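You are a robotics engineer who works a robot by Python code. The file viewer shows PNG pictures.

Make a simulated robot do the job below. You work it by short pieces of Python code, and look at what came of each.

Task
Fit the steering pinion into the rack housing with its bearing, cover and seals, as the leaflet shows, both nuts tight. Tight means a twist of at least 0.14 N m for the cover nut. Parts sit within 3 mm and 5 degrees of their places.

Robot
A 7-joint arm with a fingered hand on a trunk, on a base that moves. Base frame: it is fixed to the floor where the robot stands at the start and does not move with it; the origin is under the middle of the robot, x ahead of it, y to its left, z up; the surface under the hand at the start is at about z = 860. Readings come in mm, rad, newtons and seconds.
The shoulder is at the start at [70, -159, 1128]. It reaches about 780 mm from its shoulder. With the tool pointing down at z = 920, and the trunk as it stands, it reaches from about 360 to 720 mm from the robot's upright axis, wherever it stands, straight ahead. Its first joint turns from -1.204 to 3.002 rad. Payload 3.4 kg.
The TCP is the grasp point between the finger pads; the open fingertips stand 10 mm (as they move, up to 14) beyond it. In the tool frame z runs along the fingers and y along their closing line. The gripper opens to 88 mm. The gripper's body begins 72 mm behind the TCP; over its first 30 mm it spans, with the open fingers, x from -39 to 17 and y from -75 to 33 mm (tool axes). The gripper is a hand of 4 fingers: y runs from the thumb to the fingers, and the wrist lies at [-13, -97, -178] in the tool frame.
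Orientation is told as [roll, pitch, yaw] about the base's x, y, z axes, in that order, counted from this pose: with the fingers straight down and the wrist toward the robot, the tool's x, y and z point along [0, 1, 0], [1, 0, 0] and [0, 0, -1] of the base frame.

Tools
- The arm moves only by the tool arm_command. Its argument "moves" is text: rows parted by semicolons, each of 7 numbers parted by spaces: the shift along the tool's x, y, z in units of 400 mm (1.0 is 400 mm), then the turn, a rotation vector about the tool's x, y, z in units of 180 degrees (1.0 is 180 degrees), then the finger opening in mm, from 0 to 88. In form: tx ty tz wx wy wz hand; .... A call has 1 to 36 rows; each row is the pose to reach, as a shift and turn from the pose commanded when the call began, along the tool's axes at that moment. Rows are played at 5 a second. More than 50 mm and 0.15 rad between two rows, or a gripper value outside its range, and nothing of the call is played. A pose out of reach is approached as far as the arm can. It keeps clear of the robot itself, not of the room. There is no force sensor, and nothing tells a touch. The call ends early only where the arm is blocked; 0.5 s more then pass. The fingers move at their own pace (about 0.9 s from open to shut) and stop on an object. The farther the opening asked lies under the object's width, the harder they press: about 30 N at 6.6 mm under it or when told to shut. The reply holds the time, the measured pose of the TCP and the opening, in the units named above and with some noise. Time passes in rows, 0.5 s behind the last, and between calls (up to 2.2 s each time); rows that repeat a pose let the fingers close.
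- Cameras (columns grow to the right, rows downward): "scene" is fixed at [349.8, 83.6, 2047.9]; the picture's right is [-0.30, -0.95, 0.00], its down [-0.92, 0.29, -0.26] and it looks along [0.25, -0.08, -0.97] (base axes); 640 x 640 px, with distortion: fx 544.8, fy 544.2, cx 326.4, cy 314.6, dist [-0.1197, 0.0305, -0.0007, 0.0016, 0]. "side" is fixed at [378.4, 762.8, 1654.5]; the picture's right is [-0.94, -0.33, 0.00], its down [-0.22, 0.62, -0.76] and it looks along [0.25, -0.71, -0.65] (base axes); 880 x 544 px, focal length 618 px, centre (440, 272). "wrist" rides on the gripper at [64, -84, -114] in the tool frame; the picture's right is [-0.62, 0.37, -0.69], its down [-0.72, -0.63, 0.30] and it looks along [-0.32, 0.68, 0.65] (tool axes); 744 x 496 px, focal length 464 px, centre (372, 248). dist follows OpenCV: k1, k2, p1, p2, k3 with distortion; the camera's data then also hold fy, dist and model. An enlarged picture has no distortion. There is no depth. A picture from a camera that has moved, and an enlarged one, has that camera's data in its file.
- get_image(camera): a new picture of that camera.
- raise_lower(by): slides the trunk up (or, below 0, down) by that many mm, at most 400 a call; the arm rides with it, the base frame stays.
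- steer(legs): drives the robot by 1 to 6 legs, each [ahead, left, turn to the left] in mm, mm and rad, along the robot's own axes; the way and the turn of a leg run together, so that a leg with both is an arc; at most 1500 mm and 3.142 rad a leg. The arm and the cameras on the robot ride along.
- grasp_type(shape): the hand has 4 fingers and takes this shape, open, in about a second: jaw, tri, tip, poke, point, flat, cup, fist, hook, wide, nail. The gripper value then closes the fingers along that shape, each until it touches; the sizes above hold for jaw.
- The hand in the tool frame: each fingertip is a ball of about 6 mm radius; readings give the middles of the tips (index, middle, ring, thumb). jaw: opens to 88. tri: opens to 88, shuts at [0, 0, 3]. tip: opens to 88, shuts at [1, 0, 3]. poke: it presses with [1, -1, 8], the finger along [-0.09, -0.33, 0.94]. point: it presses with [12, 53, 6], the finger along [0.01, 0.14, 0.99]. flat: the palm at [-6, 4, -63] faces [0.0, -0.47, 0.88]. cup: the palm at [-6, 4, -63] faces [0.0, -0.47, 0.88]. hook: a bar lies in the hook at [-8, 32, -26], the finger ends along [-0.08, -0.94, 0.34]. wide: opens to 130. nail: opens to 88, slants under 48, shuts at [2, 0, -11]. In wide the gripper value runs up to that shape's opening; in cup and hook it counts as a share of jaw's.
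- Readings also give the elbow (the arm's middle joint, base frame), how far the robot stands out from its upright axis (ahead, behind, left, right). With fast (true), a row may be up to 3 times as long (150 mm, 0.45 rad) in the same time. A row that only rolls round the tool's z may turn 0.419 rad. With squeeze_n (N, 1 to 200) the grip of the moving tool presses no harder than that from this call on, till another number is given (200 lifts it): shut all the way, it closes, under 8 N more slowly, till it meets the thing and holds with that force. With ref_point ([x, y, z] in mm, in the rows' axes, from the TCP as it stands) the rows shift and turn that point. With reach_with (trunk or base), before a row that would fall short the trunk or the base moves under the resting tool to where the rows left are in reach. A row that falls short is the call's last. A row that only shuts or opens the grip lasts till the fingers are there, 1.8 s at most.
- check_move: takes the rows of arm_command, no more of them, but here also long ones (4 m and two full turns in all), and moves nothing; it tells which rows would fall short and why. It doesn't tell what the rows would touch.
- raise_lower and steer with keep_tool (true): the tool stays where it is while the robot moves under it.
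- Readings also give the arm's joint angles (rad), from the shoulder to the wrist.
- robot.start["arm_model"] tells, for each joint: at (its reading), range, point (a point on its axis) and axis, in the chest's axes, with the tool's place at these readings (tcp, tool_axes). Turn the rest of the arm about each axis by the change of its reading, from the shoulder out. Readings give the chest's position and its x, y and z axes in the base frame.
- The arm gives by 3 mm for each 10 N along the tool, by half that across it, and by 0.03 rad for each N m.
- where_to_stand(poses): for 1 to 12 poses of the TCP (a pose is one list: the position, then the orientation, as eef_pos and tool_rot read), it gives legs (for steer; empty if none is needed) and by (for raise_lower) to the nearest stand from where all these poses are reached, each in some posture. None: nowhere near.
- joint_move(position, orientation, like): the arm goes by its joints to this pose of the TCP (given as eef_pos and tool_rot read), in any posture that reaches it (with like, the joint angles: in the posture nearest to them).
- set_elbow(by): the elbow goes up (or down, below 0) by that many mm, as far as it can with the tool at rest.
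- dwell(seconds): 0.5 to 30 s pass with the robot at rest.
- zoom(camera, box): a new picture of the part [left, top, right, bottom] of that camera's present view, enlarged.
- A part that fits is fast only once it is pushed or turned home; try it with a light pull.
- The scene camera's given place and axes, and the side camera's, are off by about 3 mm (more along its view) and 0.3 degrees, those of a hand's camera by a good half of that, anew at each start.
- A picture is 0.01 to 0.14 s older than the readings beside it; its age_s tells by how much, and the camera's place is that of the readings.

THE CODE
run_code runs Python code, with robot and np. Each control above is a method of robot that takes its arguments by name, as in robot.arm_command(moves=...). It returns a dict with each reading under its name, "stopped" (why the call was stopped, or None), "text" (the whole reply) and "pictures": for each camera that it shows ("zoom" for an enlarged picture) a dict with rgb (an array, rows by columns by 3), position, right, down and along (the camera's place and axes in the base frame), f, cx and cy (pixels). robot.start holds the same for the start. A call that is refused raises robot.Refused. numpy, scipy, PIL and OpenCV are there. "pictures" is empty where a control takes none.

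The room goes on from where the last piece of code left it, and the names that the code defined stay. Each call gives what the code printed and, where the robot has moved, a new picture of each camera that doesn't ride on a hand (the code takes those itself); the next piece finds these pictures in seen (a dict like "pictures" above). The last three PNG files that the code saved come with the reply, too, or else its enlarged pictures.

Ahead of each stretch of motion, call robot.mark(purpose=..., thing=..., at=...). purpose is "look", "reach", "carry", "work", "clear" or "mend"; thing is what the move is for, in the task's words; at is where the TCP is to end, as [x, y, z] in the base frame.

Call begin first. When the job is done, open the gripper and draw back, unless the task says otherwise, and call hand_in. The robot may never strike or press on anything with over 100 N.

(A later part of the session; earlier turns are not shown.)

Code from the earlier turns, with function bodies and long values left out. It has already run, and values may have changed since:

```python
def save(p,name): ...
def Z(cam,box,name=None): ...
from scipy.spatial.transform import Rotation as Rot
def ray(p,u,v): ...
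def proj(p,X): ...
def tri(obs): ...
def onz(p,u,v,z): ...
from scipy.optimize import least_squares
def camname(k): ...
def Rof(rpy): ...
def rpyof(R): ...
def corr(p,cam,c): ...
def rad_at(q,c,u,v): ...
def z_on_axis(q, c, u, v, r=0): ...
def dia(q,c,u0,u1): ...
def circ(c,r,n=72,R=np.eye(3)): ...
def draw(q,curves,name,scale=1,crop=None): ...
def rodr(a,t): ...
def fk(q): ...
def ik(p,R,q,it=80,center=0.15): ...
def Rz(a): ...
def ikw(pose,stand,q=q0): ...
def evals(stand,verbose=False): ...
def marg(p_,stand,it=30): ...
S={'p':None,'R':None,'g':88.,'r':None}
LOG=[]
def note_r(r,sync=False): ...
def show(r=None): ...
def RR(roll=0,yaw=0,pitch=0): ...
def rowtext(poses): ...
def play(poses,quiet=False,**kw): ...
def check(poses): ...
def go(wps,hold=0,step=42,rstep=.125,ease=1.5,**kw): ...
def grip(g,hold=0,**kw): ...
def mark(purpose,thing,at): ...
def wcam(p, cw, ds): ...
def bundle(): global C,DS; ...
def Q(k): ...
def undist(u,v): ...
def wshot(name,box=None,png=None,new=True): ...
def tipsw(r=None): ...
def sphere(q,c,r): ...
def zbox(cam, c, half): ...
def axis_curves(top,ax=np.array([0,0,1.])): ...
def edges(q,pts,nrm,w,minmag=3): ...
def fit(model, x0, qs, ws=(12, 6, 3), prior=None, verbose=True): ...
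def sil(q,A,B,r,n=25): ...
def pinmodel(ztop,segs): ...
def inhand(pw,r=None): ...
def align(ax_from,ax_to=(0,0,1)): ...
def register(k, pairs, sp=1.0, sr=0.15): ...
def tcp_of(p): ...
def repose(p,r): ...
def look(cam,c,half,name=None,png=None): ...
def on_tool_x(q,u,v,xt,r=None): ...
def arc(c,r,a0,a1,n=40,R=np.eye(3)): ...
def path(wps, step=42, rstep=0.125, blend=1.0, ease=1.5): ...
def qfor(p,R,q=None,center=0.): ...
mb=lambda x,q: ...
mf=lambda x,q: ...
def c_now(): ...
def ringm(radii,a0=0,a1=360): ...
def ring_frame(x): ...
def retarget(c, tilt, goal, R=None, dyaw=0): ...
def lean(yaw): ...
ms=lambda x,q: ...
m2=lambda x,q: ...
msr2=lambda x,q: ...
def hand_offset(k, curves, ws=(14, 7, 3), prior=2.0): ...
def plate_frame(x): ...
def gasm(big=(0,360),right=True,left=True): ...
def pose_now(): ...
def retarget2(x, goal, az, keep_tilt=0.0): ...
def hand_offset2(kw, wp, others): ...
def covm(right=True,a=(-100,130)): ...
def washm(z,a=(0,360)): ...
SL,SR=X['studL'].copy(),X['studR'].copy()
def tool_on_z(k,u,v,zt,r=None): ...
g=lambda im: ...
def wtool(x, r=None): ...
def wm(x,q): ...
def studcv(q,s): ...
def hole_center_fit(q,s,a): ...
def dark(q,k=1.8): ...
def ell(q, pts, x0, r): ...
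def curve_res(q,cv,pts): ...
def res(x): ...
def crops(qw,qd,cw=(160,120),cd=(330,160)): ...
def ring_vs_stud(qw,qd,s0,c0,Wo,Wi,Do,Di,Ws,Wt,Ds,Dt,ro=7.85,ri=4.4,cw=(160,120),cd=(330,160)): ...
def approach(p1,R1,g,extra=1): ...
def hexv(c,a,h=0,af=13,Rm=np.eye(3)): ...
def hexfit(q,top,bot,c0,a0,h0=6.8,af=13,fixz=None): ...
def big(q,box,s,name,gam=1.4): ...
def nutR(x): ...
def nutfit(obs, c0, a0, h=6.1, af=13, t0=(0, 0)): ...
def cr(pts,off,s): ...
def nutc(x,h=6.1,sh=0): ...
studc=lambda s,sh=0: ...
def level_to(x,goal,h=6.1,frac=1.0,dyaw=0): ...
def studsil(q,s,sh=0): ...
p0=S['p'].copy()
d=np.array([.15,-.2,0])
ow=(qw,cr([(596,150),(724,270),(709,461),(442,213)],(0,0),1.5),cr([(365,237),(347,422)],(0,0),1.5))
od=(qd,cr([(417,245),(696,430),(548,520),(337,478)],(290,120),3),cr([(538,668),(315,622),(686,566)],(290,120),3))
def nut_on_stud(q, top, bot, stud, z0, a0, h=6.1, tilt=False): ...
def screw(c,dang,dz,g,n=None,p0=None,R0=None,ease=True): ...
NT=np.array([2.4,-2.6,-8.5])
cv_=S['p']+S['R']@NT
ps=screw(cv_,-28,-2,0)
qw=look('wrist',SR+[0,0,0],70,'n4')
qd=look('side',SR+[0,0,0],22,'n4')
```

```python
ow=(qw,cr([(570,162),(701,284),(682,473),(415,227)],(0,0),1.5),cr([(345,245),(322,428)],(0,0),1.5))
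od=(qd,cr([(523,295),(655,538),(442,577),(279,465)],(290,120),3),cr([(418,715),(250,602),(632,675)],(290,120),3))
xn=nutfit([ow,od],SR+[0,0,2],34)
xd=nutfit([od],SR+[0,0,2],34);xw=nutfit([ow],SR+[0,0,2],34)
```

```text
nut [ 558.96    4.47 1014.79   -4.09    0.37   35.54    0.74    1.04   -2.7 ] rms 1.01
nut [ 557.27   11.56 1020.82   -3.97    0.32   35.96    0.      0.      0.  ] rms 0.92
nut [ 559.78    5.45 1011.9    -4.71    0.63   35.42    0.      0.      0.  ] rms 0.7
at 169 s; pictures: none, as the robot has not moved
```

```python
c=S['p']+S['R']@NT;p0=S['p'].copy();R0=S['R'].copy()
ps=[]
for s,z in ((.6,1),(1,2.2),(1,3.5)):
    Rd=Rot.from_rotvec(np.radians([0,2.5*s,0])).as_matrix()
    ps.append((c+Rd@(p0-c)+[.7*s,-.2*s,-z],Rd@R0,0))
play(ps)
qw=look('wrist',SR+[0,0,-3],70,'n5');qd=look('side',SR+[0,0,0],22,'n5')
big(qw,(0,0,744,496),1.5,'a.png');big(qd,(290,120,590,420),3,'b.png')
```

```text
t 169.4 pos [ 561.7    3.  1003.7] rpy deg [ 5.79 12.55  5.73] w 8.0 stopped None | err [ 0.12 -0.19  1.58] [ 5.24 10.32  4.95]
   tips [[2.6, 7.3, -10.8], [-7.7, -1.0, -49.5], [-21.0, -3.8, -55.1], [1.4, -13.5, -10.8]] q [2.45, 0.456, 0.892, 2.103, 1.733, 0.89, -1.646]
at 169 s; pictures: scene, side, a.png, b.png
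```

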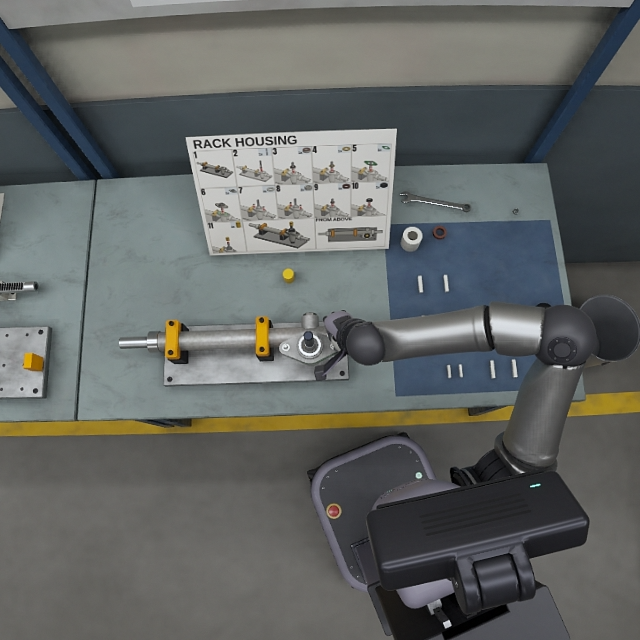

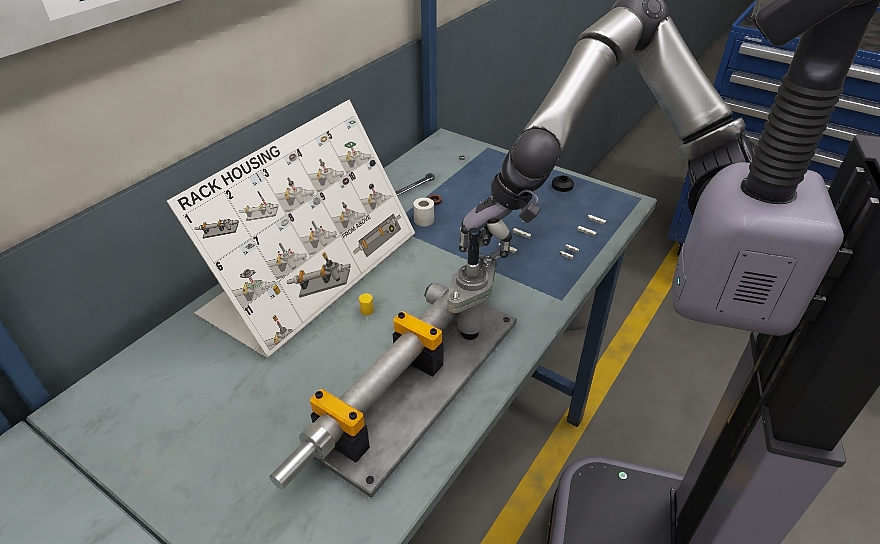

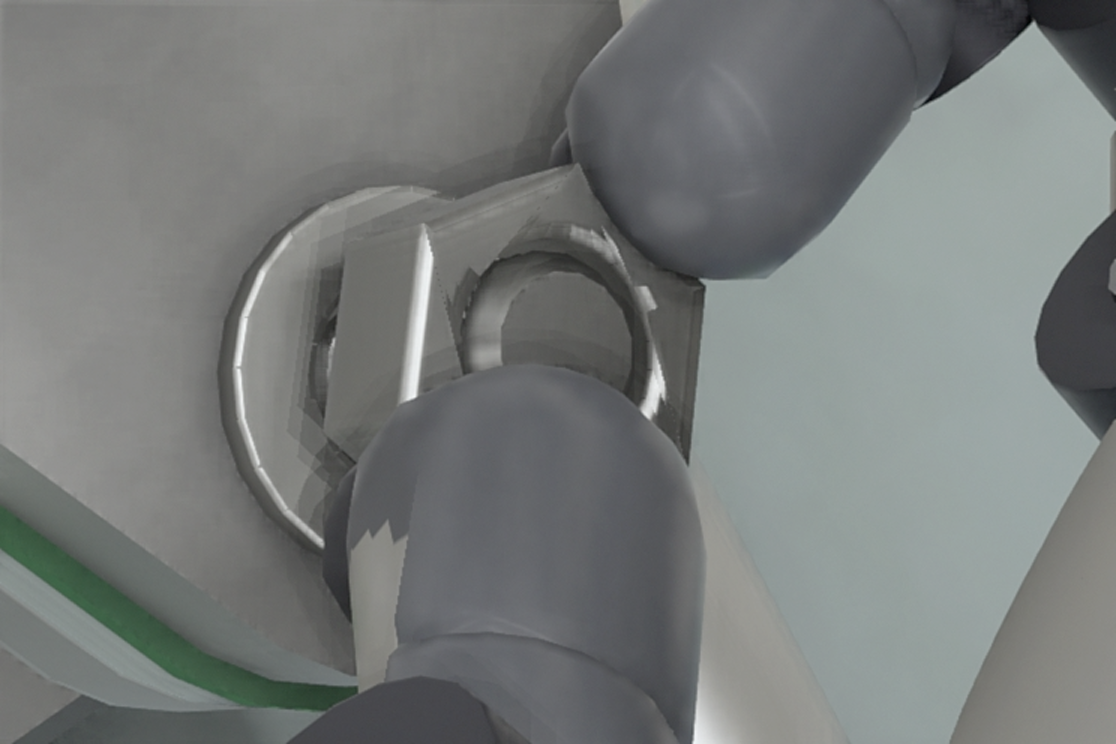

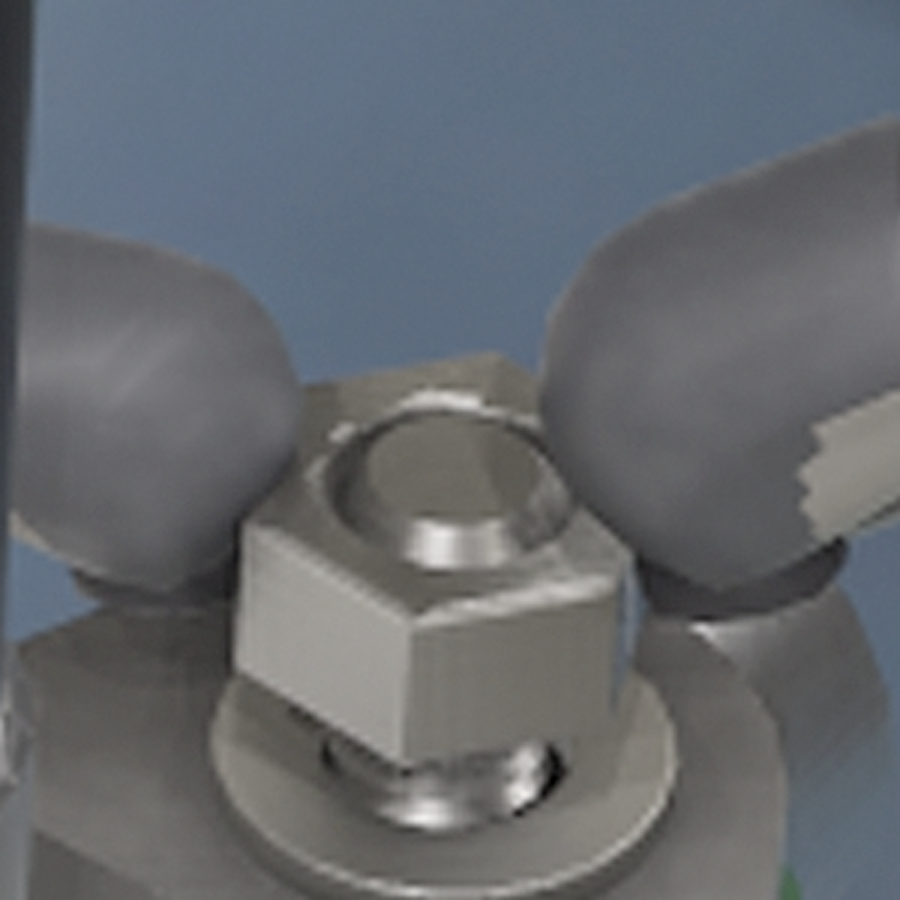

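```python
R0=np.array([[0,1,0],[1,0,0],[0,0,-1.]])
show(S['r'])
```

```text
t 169.4 pos [ 561.7    3.  1003.7] rpy deg [ 5.79 12.55  5.73] w 8.0 stopped None | err [ 0.12 -0.19  1.58] [-0.02 -0.06  0.19]
   tips [[2.6, 7.3, -10.8], [-7.7, -1.0, -49.5], [-21.0, -3.8, -55.1], [1.4, -13.5, -10.8]] q [2.45, 0.456, 0.892, 2.103, 1.733, 0.89, -1.646]
at 169 s; pictures: none, as the robot has not moved
```

```python
qw=look('wrist',SR+[0,0,-3],70,'n5');qd2=look('side',SR+[0,0,0],22,'n5b')
od=(qd,cr([(497,351),(632,558),(412,617),(247,523)],(290,120),3),cr([(401,770),(233,668),(612,716)],(290,120),3))
y=nut_on_stud(*od,SR,1012,35,tilt=True)
big(qw,(0,0,744,496),1.5,'a.png');big(qd2,(290,120,590,420),3,'b.png')
```

```text
z,ang,dx,dy,tilt [1012.13   35.75   -0.17   -0.03    1.77   -1.99] rms 2.04
at 169 s; pictures: a.png, b.png
```

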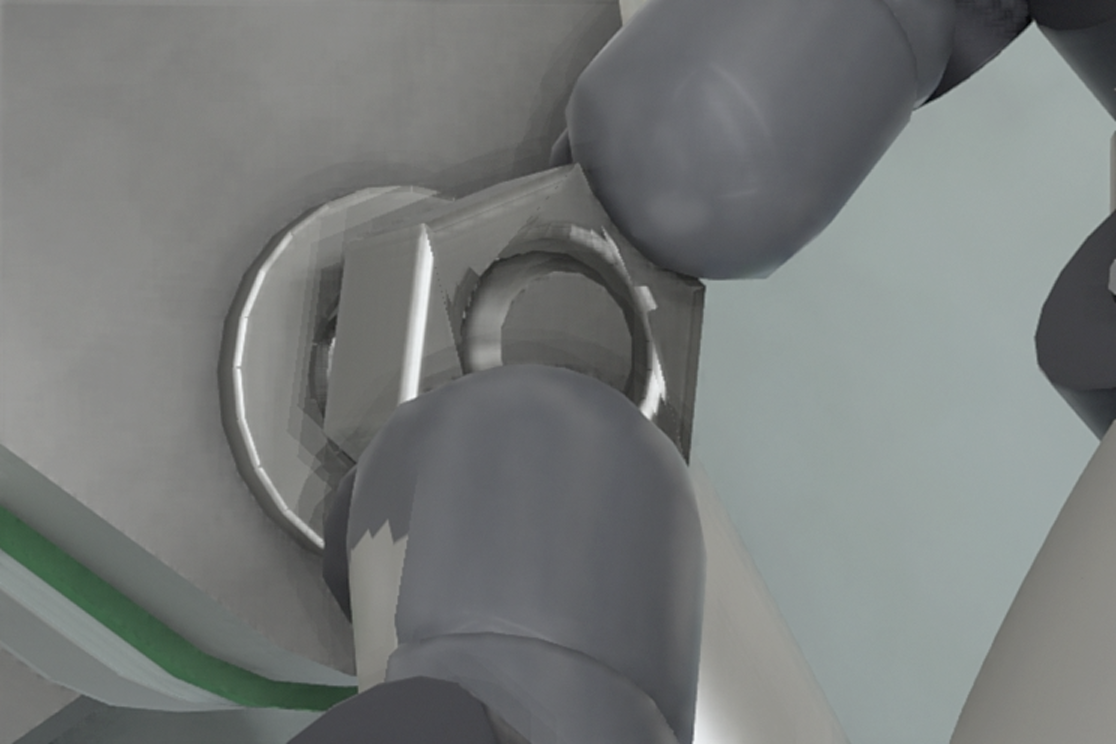

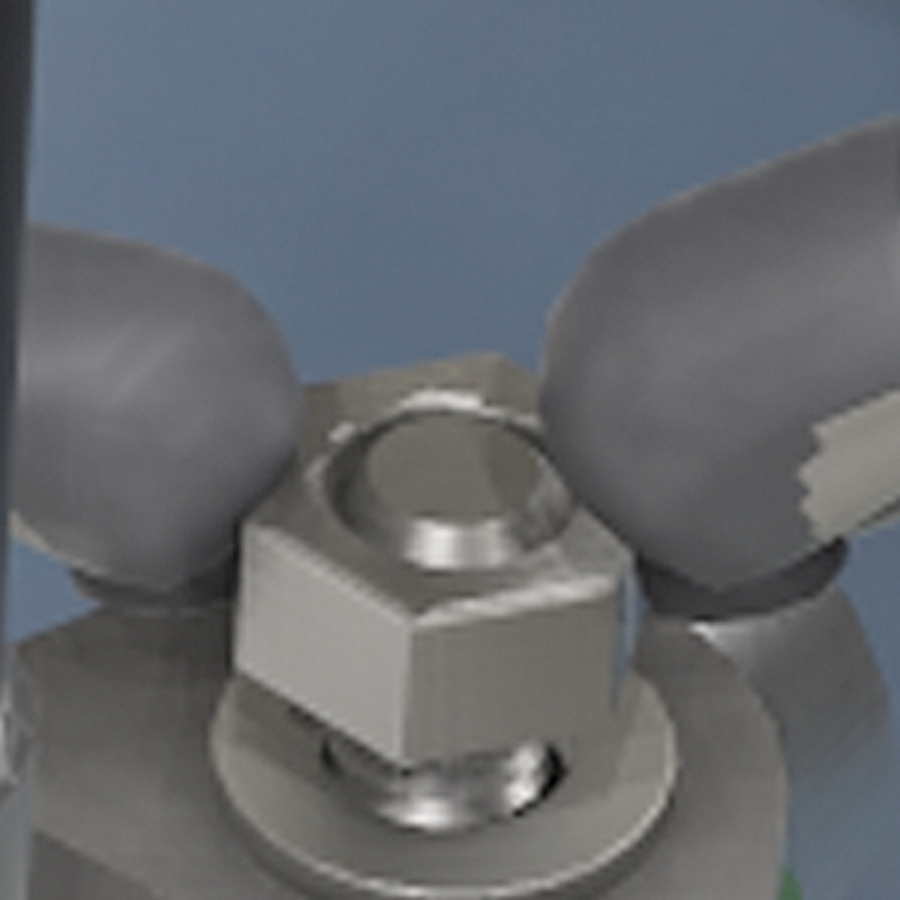

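```python
def fkw(r=None):
    r=r or S['r'];p,R,_,_=fk(np.array(r['joint angles']));Rb=Rz(0.0785);return np.array([141.8,-42,1128])+Rb@p,Rb@R
for r in LOG[-7:]:
    p,R=fkw(r);print(r['t'],r['eef_pos'],p,np.degrees(rpyof(R)),r['chest position'])
print(S['p'])
```

```text
157.7 [710.0, -534.2, 855.7] [ 710.24 -535.04  860.48] [  0.4   -0.18 -42.46] [142.6, -42.1, 1126.0]
159.1 [710.0, -533.9, 855.9] [ 710.15 -534.64  860.25] [  0.41  -0.14 -42.42] [142.5, -42.1, 1126.0]
164.4 [563.8, 3.8, 1014.2] [ 563.62    3.62 1015.83] [ 0.03 -0.1  32.92] [142.3, -40.2, 1127.6]
166.1 [561.8, 4.2, 1012.1] [ 561.52    3.55 1014.15] [ 5.4  10.01 33.28] [142.4, -40.2, 1127.6]
167.1 [561.7, 3.7, 1006.0] [ 560.43    2.45 1007.4 ] [ 5.4  10.08 33.39] [142.6, -40.1, 1127.6]
168.6 [561.5, 4.3, 1003.7] [ 560.78    2.27 1005.44] [5.6  9.88 5.77] [142.3, -40.0, 1127.6]
169.4 [561.7, 3.0, 1003.7] [ 561.95    2.3  1003.83] [ 5.8  12.33  5.78] [142.2, -40.2, 1127.7]
[ 561.58    3.19 1002.12]
at 169 s; pictures: none, as the robot has not moved
```

```python
cv_=S['p']+S['R']@NT;print(cv_)
ps=screw(cv_,-54,-.3,0);check(ps);play(ps)
print(fkw()[0]-S['p'])
qw=look('wrist',SR+[0,0,-3],70,'n6');qd=look('side',SR+[0,0,0],22,'n6')
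big(qw,(0,0,744,496),1.5,'a.png');big(qd,(290,120,590,420),3,'b.png')
```

```text
[ 560.8     4.65 1011.18]
every row is in reach
fingertips at the last pose, as now bent (base frame): [[567.0, -2.0, 1010.0], [556.0, -13.0, 1049.0], [545.0, -20.0, 1053.0], [553.0, 12.0, 1015.0]]
t 171.6 pos [ 558.7    3.4 1002.4] rpy deg [  6.19  12.61 -48.13] w 8.1 stopped None | err [-1.38  0.25  0.58] [ 0.24 -0.28  0.25]
   tips [[2.9, 8.1, -11.0], [-7.7, -1.0, -49.5], [-21.0, -3.8, -55.1], [0.3, -12.9, -11.9]] q [2.532, 0.18, 0.857, 2.002, 1.979, 1.14, -0.782]
[-0.52 -1.26  1.47]
at 172 s; pictures: scene, side, a.png, b.png
```

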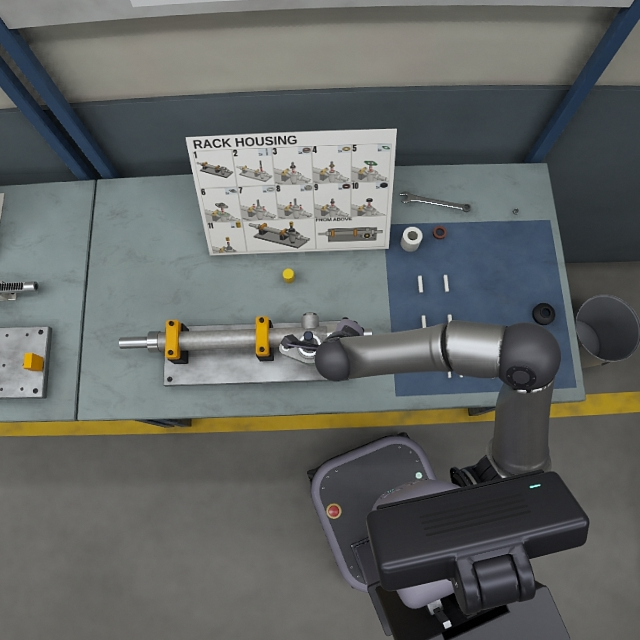

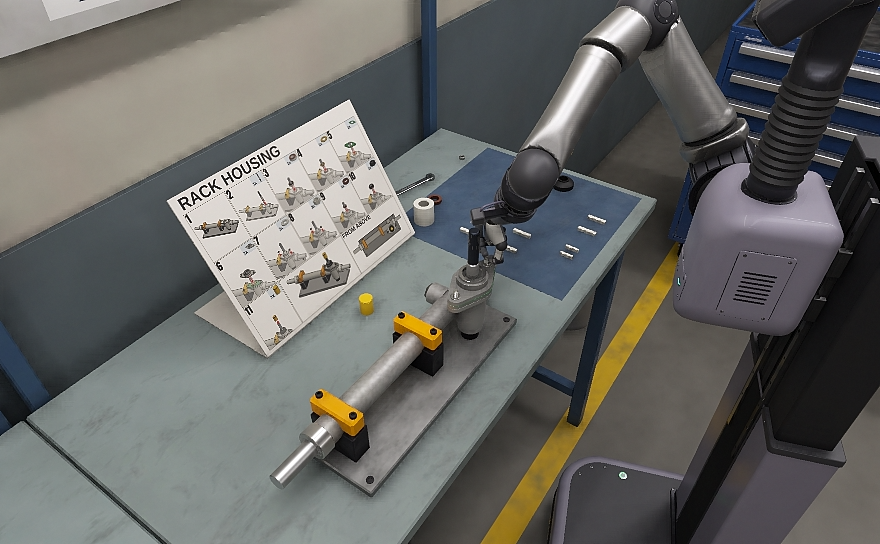

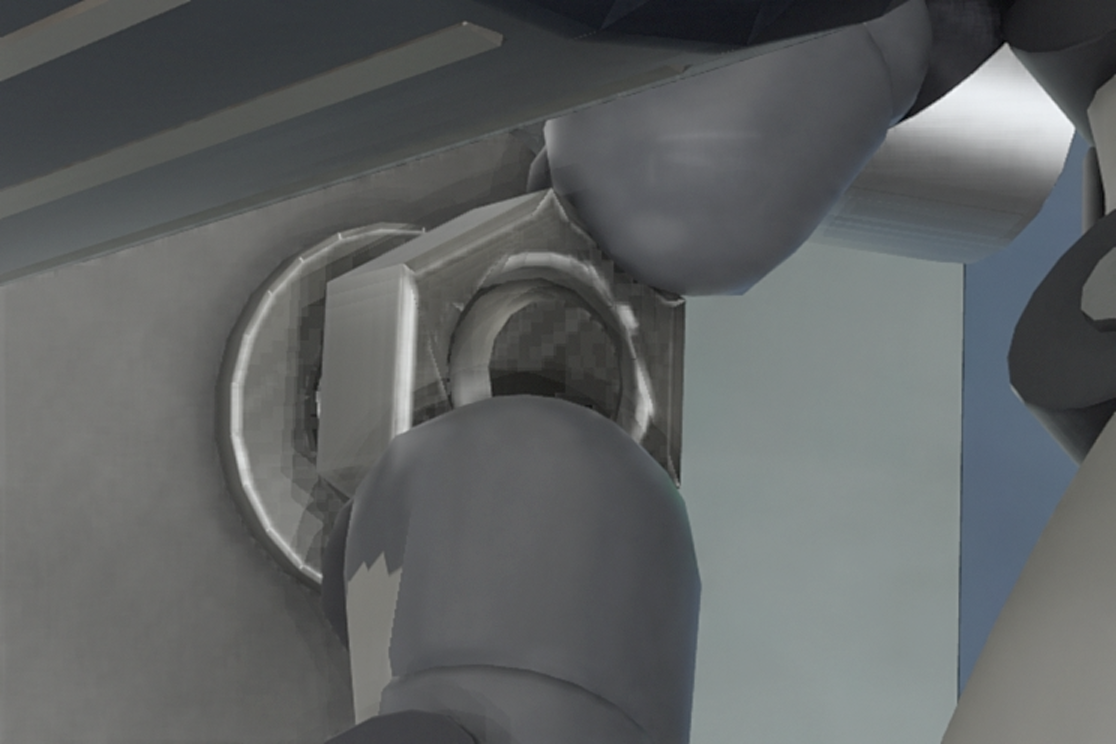

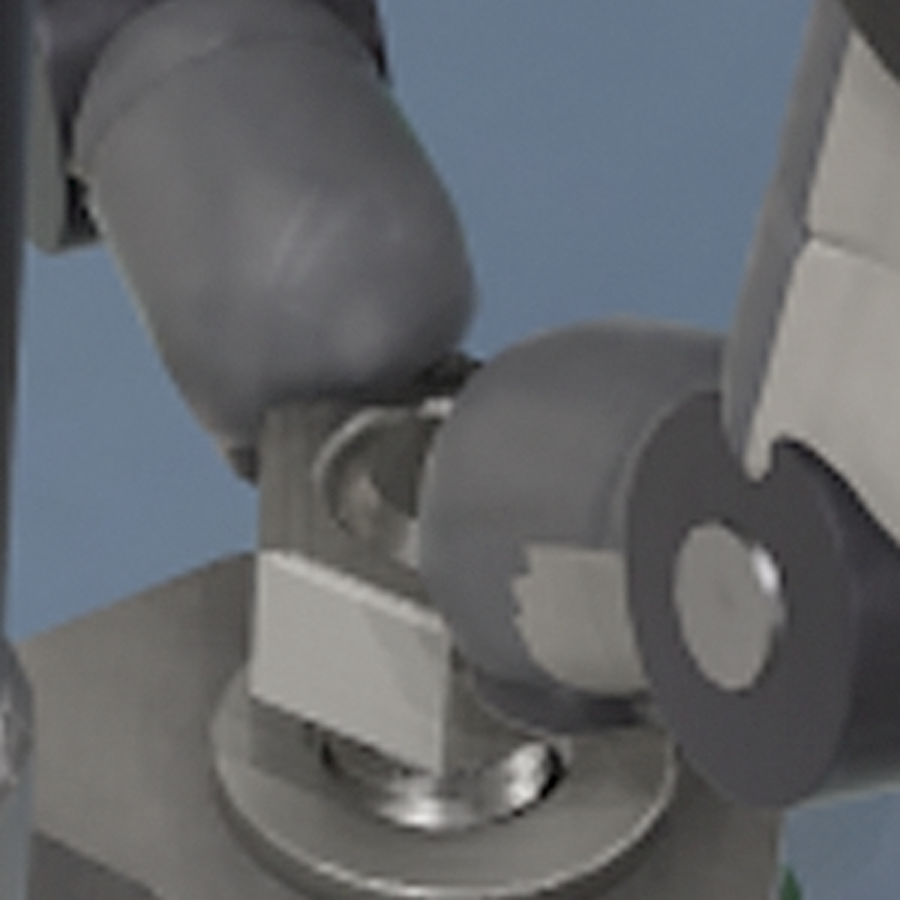

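```python
od=(qd,cr([(261,552),(447,625),(268,408)],(290,120),3),cr([(249,696),(441,775)],(290,120),3))
y=nut_on_stud(*od,SR,1012,42,tilt=True)
play([(S['p']+[0,0,1],S['R'],21)])
print(fkw()[0]-S['p'])
qw=look('wrist',SR+[0,0,-3],70,'n7');qd=look('side',SR+[0,0,0],22,'n7')
big(qw,(0,0,744,496),1.5,'a.png');big(qd,(290,120,590,420),3,'b.png')
```

```text
z,ang,dx,dy,tilt [1011.73   44.52   -0.23   -0.05    0.52   -1.03] rms 1.14
t 172.3 pos [ 558.6    3.8 1001.5] rpy deg [  6.19  12.66 -48.13] w 16.9 stopped None | err [-1.48  0.65 -1.32] [ 0.29 -0.24  0.25]
   tips [[3.3, 11.2, -11.1], [-7.7, -1.0, -49.5], [-21.0, -3.8, -55.1], [1.6, -16.3, -12.0]] q [2.532, 0.178, 0.857, 2.002, 1.981, 1.14, -0.78]
[-0.99 -1.03  0.1 ]
at 172 s; pictures: scene, side, a.png, b.png
```

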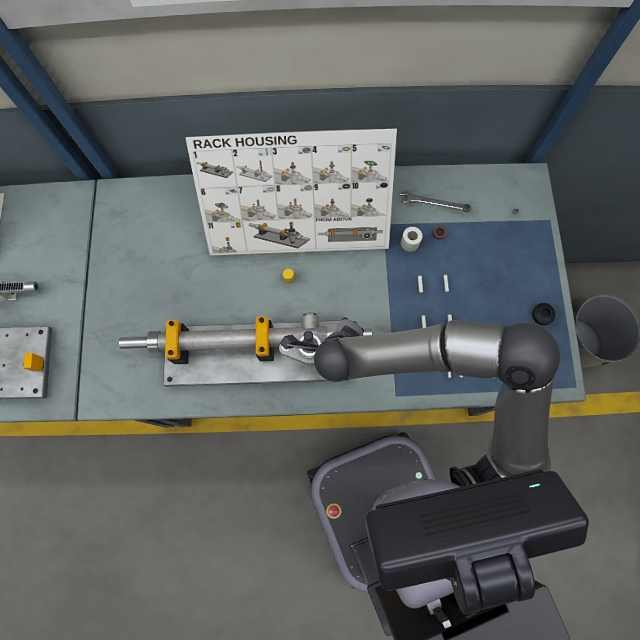

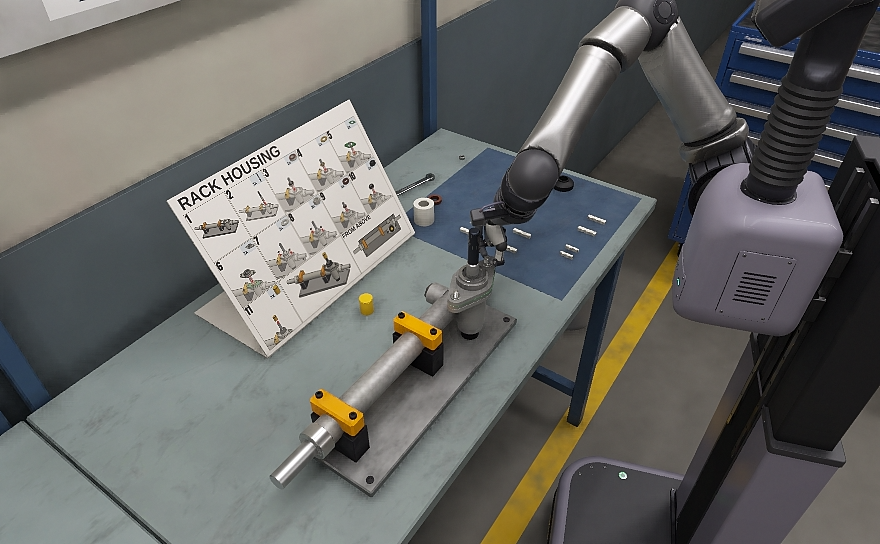

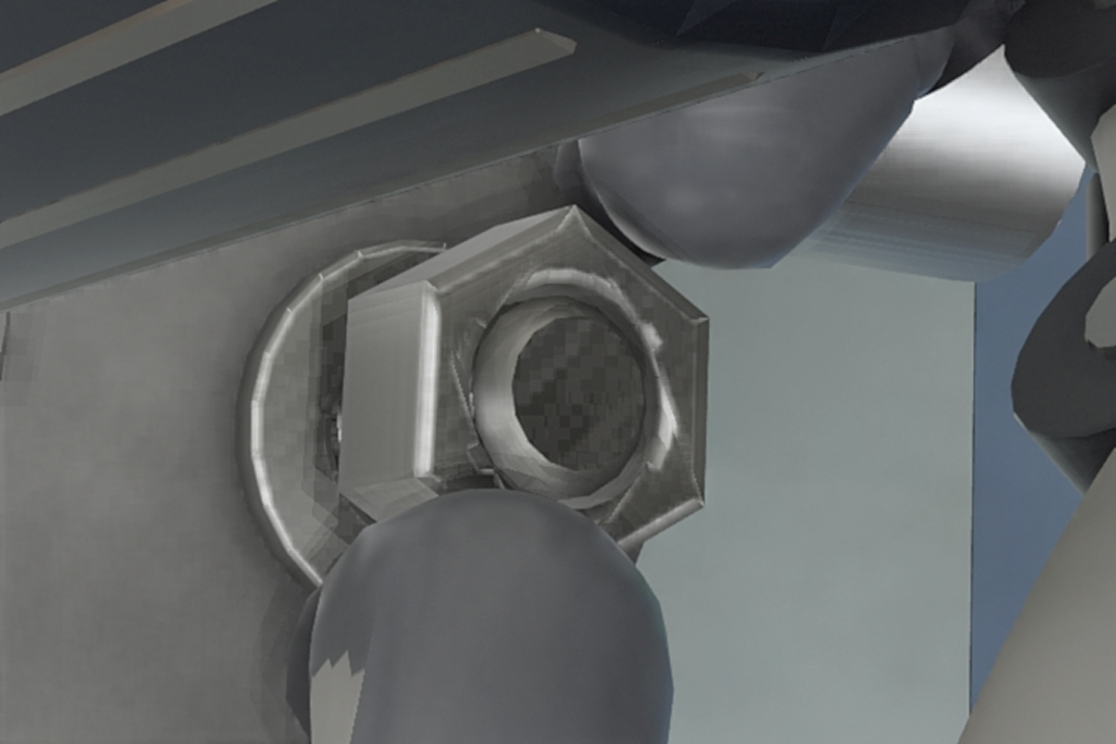

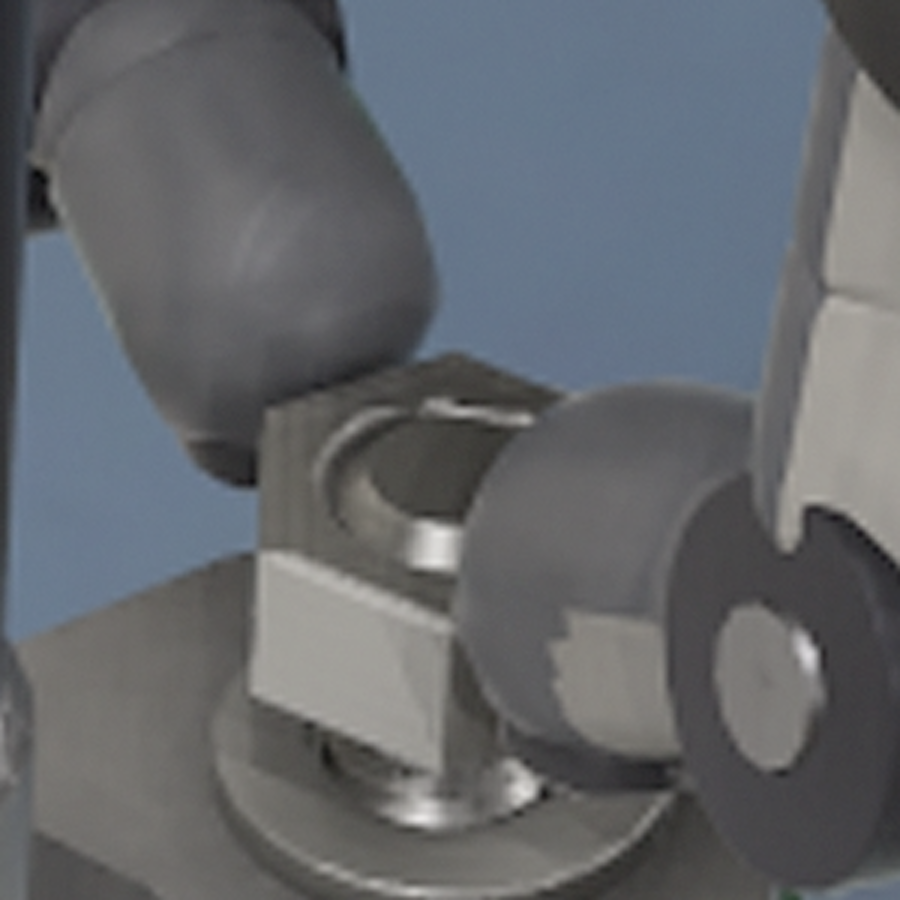

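```python
NA=np.array([2.0,-1.8,-11.5])   # nut axis at the height of the fingertip balls, tool frame
AXR=np.array([560.7,4.8])
def npose(ax,zb,yaw,roll=0,pitch=0):
    R=RR(roll,yaw,pitch);return np.r_[ax,zb]-R@NA,R
def swing(ax,zb0,zb1,y0,y1,g,t0=(0,0),t1=(0,0),n=None,lead=0,rate=8.2):
    n=n or int(np.ceil(abs(y1-y0)/rate))+1
    v=np.ones(n);v[0]=v[-1]=.5;t=np.cumsum(v)/v.sum()
    return [(*npose(ax,zb0+(zb1-zb0)*s,y0+(y1-y0)*s,t0[0]+(t1[0]-t0[0])*s,t0[1]+(t1[1]-t0[1])*s),g) for s in t]
print(S['p']+S['R']@NA,np.degrees(rpyof(S['R'])))
ps=swing(AXR,1014.5,1010.2,-48.4,40,21,(6,12.4),(0,0),rate=8)
mark('work','cover nut',ps[-1][0]);check(ps);play(ps)
print(fkw()[0]-S['p'])
qw=look('wrist',SR+[0,0,-3],70,'n8');qd=look('side',SR+[0,0,0],22,'n8')
big(qw,(0,0,744,496),1.5,'a.png');big(qd,(290,120,590,420),3,'b.png')
```

```text
[ 561.22    3.11 1014.58] [  5.81  12.61 -48.46]
every row is in reach
fingertips at the last pose, as now bent (base frame): [[570.0, 14.0, 1009.0], [567.0, -2.0, 1048.0], [573.0, -14.0, 1053.0], [549.0, -6.0, 1010.0]]
t 175.4 pos [562.8   3.4 997.7] rpy deg [-0.17 -0.46 39.94] w 21.6 stopped None | err [-0.56 -1.02 -1.  ] [ 0.16 -0.46 -0.07]
   tips [[1.7, 15.6, -10.9], [-8.3, -2.5, -39.2], [-20.5, -5.9, -47.0], [1.6, -16.3, -12.0]] q [2.489, 0.553, 0.794, 2.229, 1.456, 0.572, -2.063]
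[-0.15 -1.2   0.51]
at 175 s; pictures: scene, side, a.png, b.png
```

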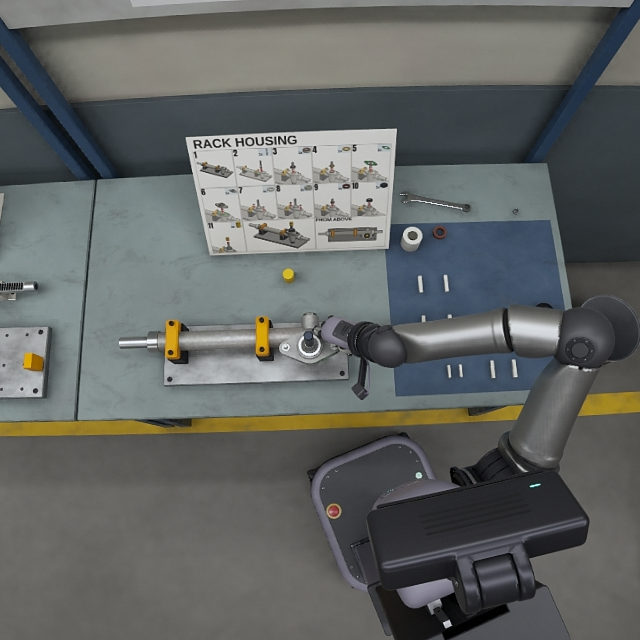

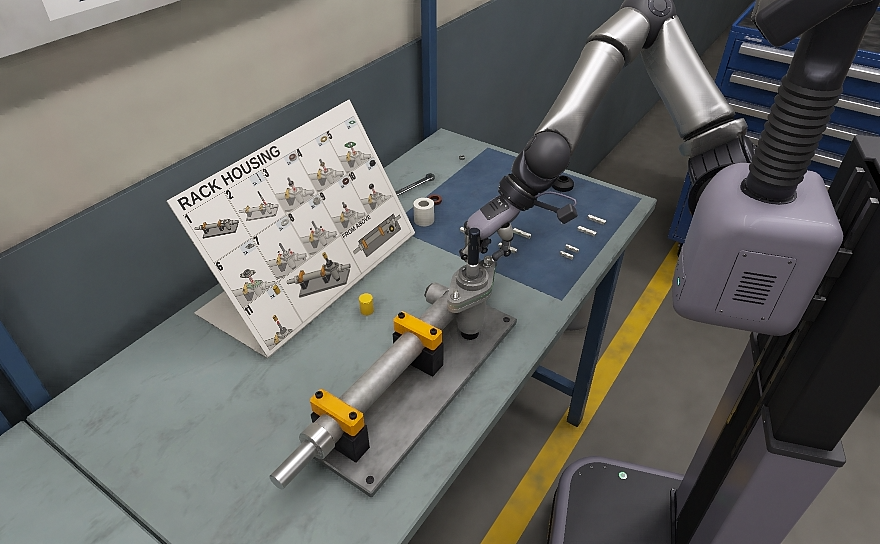

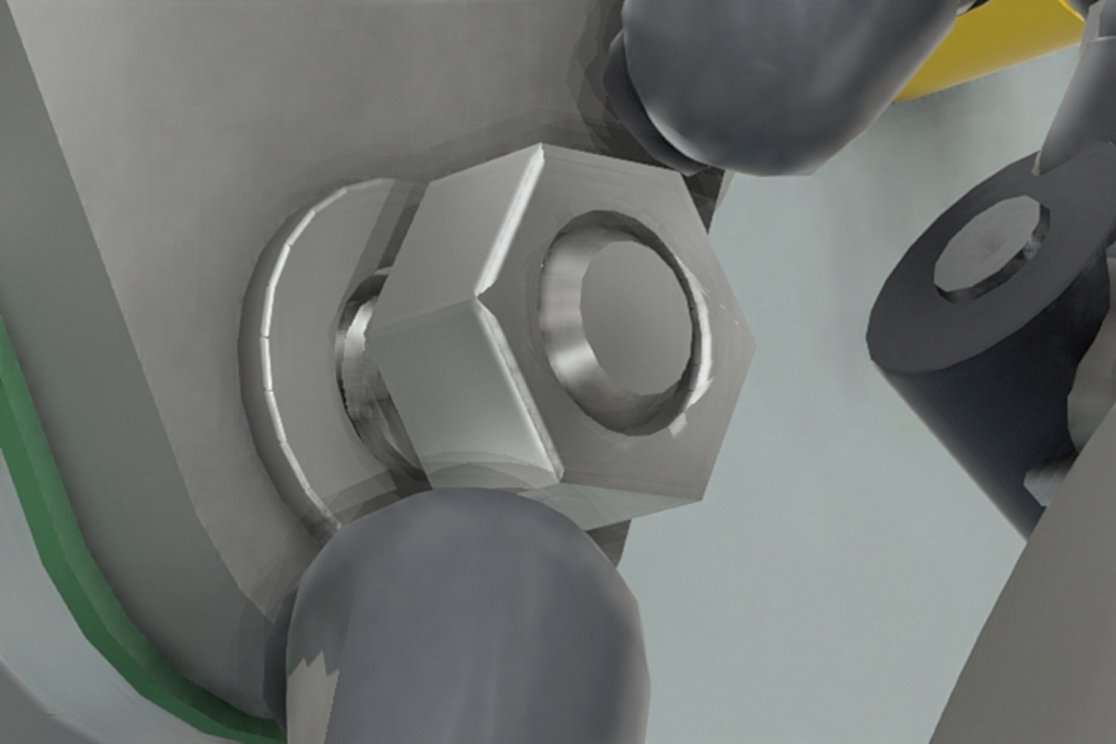

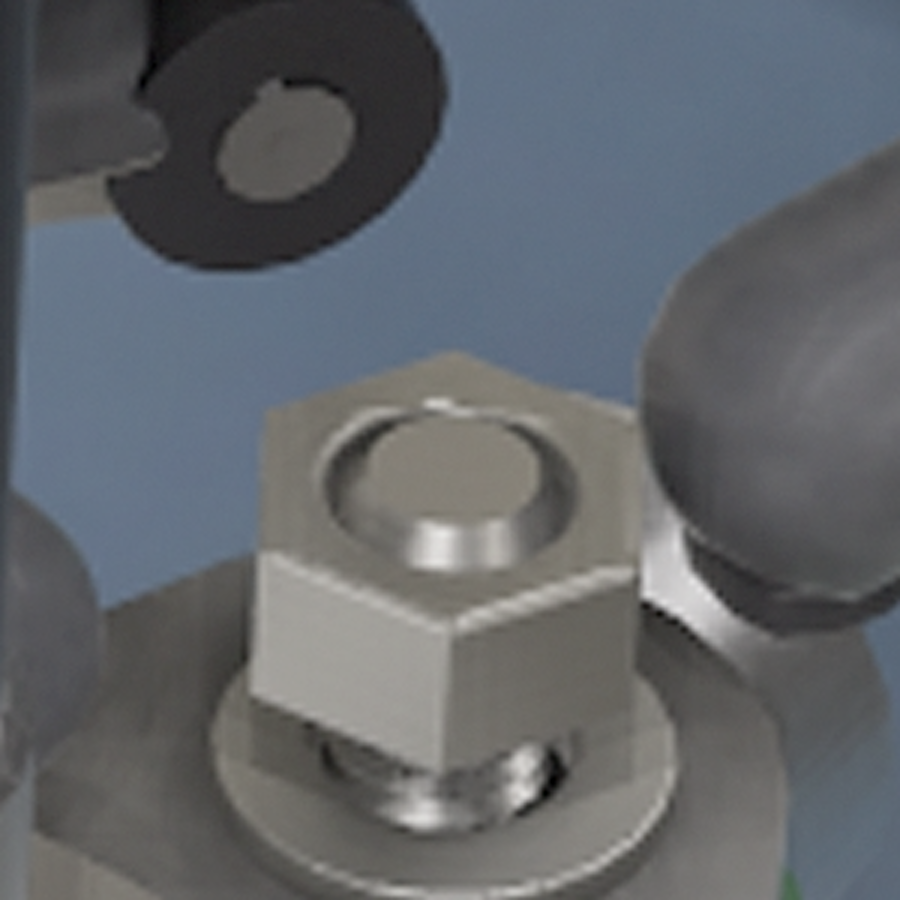

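```python
od=(qd,cr([(455,350),(641,412),(638,566),(450,624),(259,552),(266,412)],(290,120),3),cr([(249,697),(441,775),(632,712)],(290,120),3))
y=nut_on_stud(*od,SR,1012,44,tilt=True);y=nut_on_stud(*od,SR,1012,44)
ow=(qw,cr([(541,142),(683,174),(756,345),(703,499),(560,478),(476,297)],(0,0),1.5),cr([(428,185),(364,333)],(0,0),1.5))
xw=nutfit([ow],SR+[0,0,-1],44);print('tool',inhand(xw[:3]))
u2,v2=proj(qw,xw[:3])
for zt in (-14,-13,-12): print(zt,tool_on_z('n8_wrist',u2,v2,zt))
```

```text
z,ang,dx,dy,tilt [1011.85   45.21   -0.12   -0.02    1.08    0.23] rms 1.49
z,ang,dx,dy,tilt [1011.85   45.82   -0.14   -0.03    0.04    0.01] rms 1.55
nut [ 559.26    4.41 1010.95    0.35    1.13   44.82    0.      0.      0.  ] rms 1.43
tool [  3.01  -1.96 -13.27]
-14 [  3.46  -2.57 -14.  ]
-13 [  2.84  -1.73 -13.  ]
-12 [  2.23  -0.88 -12.  ]
at 175 s; pictures: none, as the robot has not moved
```

```python
AXR=np.array([560.4,5.2])
def cycle(ax,zb,y0,y1,dz=-.3,gopen=21,t0=(0,0),t1=(0,0),back=True,y2=None):
    p,R=npose(ax,zb,y0,*t0)
    ps=[(p,R,0)]+swing(ax,zb,zb+dz,y0,y1,0,t0,t1)
    ps.append((ps[-1][0],ps[-1][1],gopen))
    if back: ps+=swing(ax,zb+dz,zb+dz,y1,y0 if y2 is None else y2,gopen,t1,t0)
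    return ps
p,R=npose(AXR,1010.2,40)
play([(p,R,21),(p,R,0)]+swing(AXR,1010.2,1009.9,40,-50,0),squeeze_n=8)
print(fkw()[0]-S['p'])
qw=look('wrist',SR+[0,0,-3],70,'n9');qd=look('side',SR+[0,0,0],22,'n9')
big(qw,(0,0,744,496),1.5,'a.png');big(qd,(290,120,590,420),3,'b.png')
```

```text
t 179.6 pos [559.8   1.9 997.3] rpy deg [  0.    -0.11 -50.02] w 8.4 stopped None | err [-0.22 -0.64 -1.1 ] [-0.09 -0.07 -0.02]
   tips [[3.4, 8.6, -10.0], [-7.2, -2.1, -46.2], [-21.2, -3.4, -53.2], [1.9, -13.4, -12.2]] q [2.484, 0.021, 0.897, 1.92, 1.941, 1.349, -0.721]
[-0.12 -1.47  0.61]
at 180 s; pictures: scene, side, a.png, b.png
```

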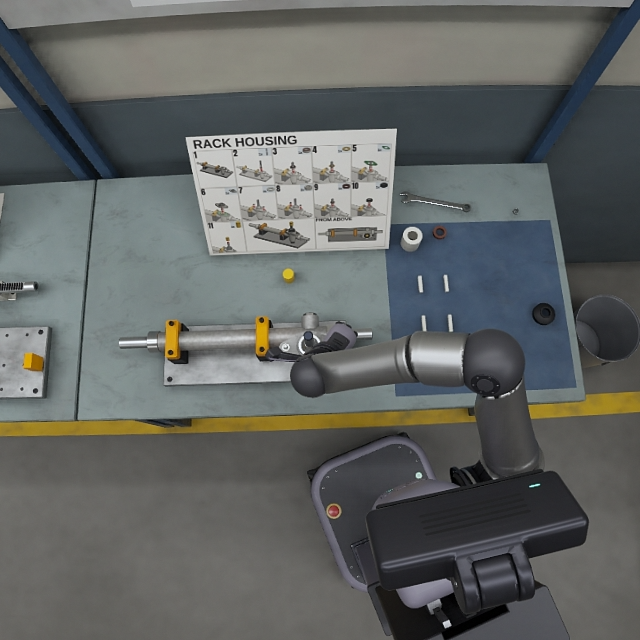

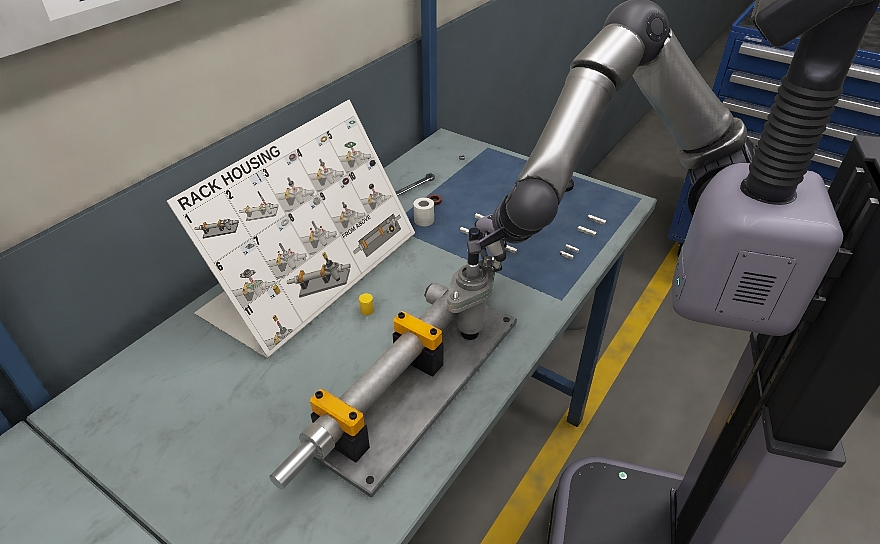

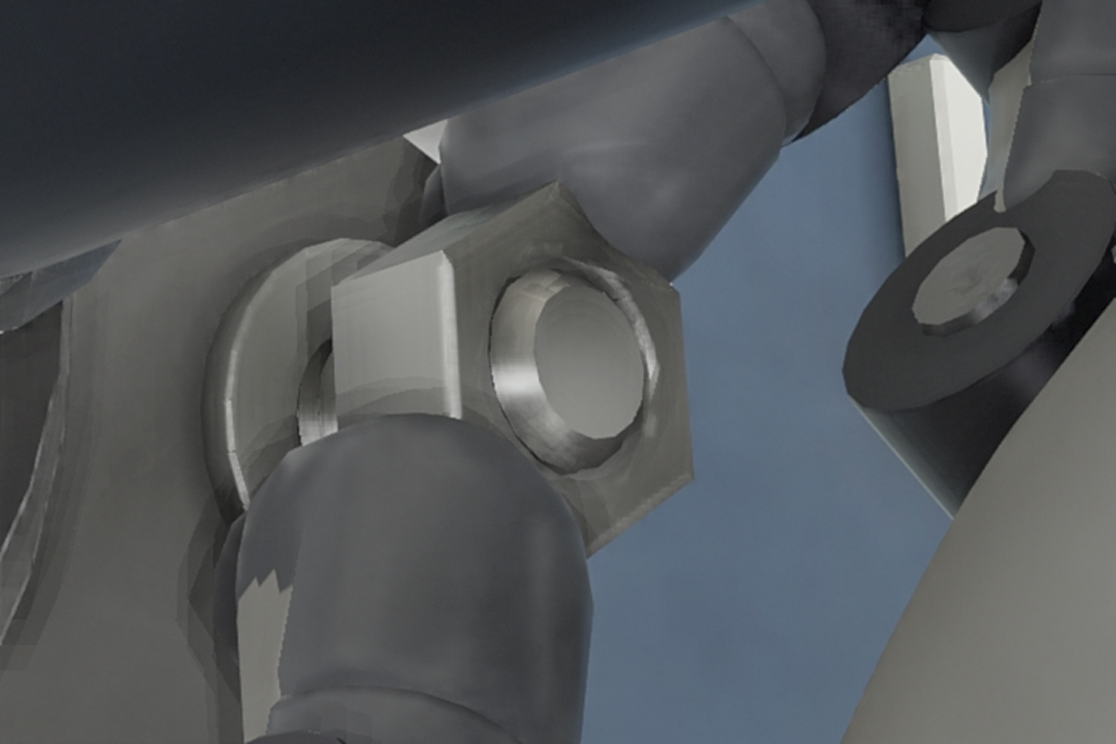

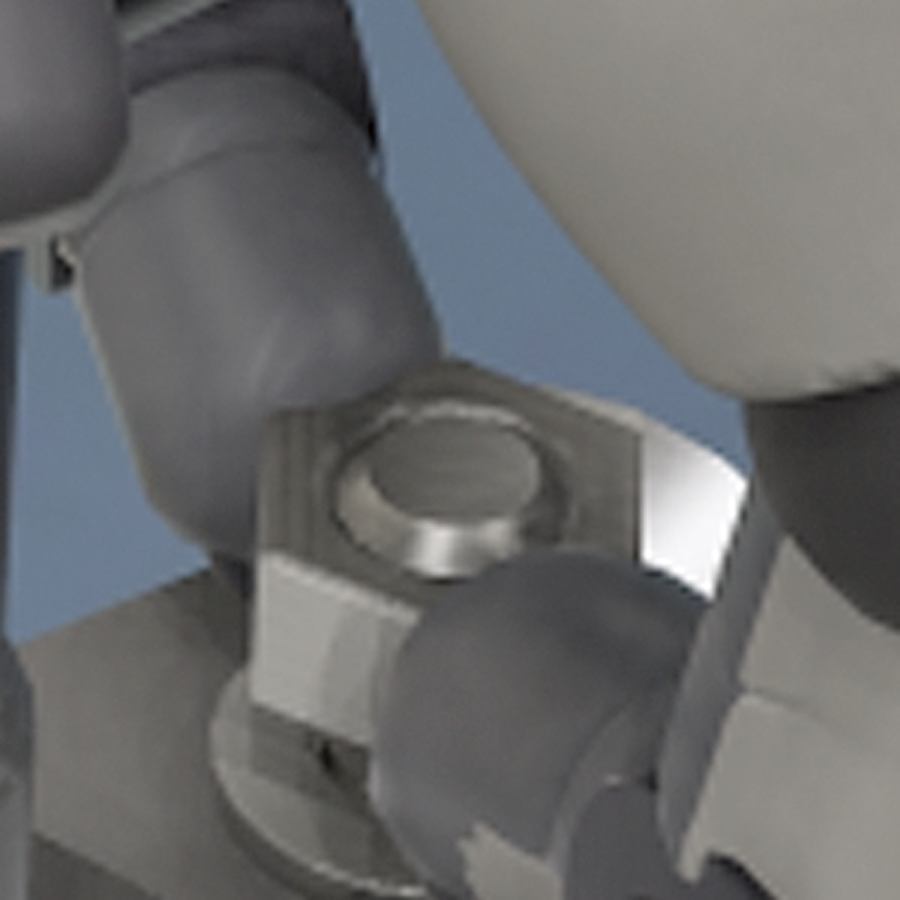

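```python
ps=[(S['p'],S['R'],21)]+swing(AXR,1009.9,1009.6,-50,8,21,(0,0),(6,0))
play(ps)
print(fkw()[0]-S['p'])
qw=look('wrist',SR+[0,0,-3],70,'n10');qd=look('side',SR+[0,0,0],22,'n10')
def nut_edges(stud,h=6.1):
    def model(x,q):
        c=np.r_[stud[:2]+x[2:4],x[0]];T=hexv(c,x[1]);Bt=hexv(c,x[1],h);out=[];s=np.linspace(.15,.85,14)[:,None]
        for i in range(6):
            j=(i+1)%6;out.append(T[i]+(T[j]-T[i])*s)
        return out
    return model
big(qw,(0,0,744,496),1.5,'a.png');big(qd,(290,120,590,420),3,'b.png')
```

```text
t 182.7 pos [561.5   4.7 996.5] rpy deg [ 6.19 -0.23  8.08] w 21.4 stopped None | err [-0.79  0.03 -1.45] [ 0.22 -0.2   0.08]
   tips [[1.8, 16.4, -10.3], [-7.9, -3.3, -40.2], [-21.4, -5.3, -47.4], [2.1, -18.1, -11.9]] q [2.527, 0.428, 0.822, 2.271, 1.351, 0.803, -1.307]
[-0.99 -0.96  0.34]
at 183 s; pictures: scene, side, a.png, b.png
```

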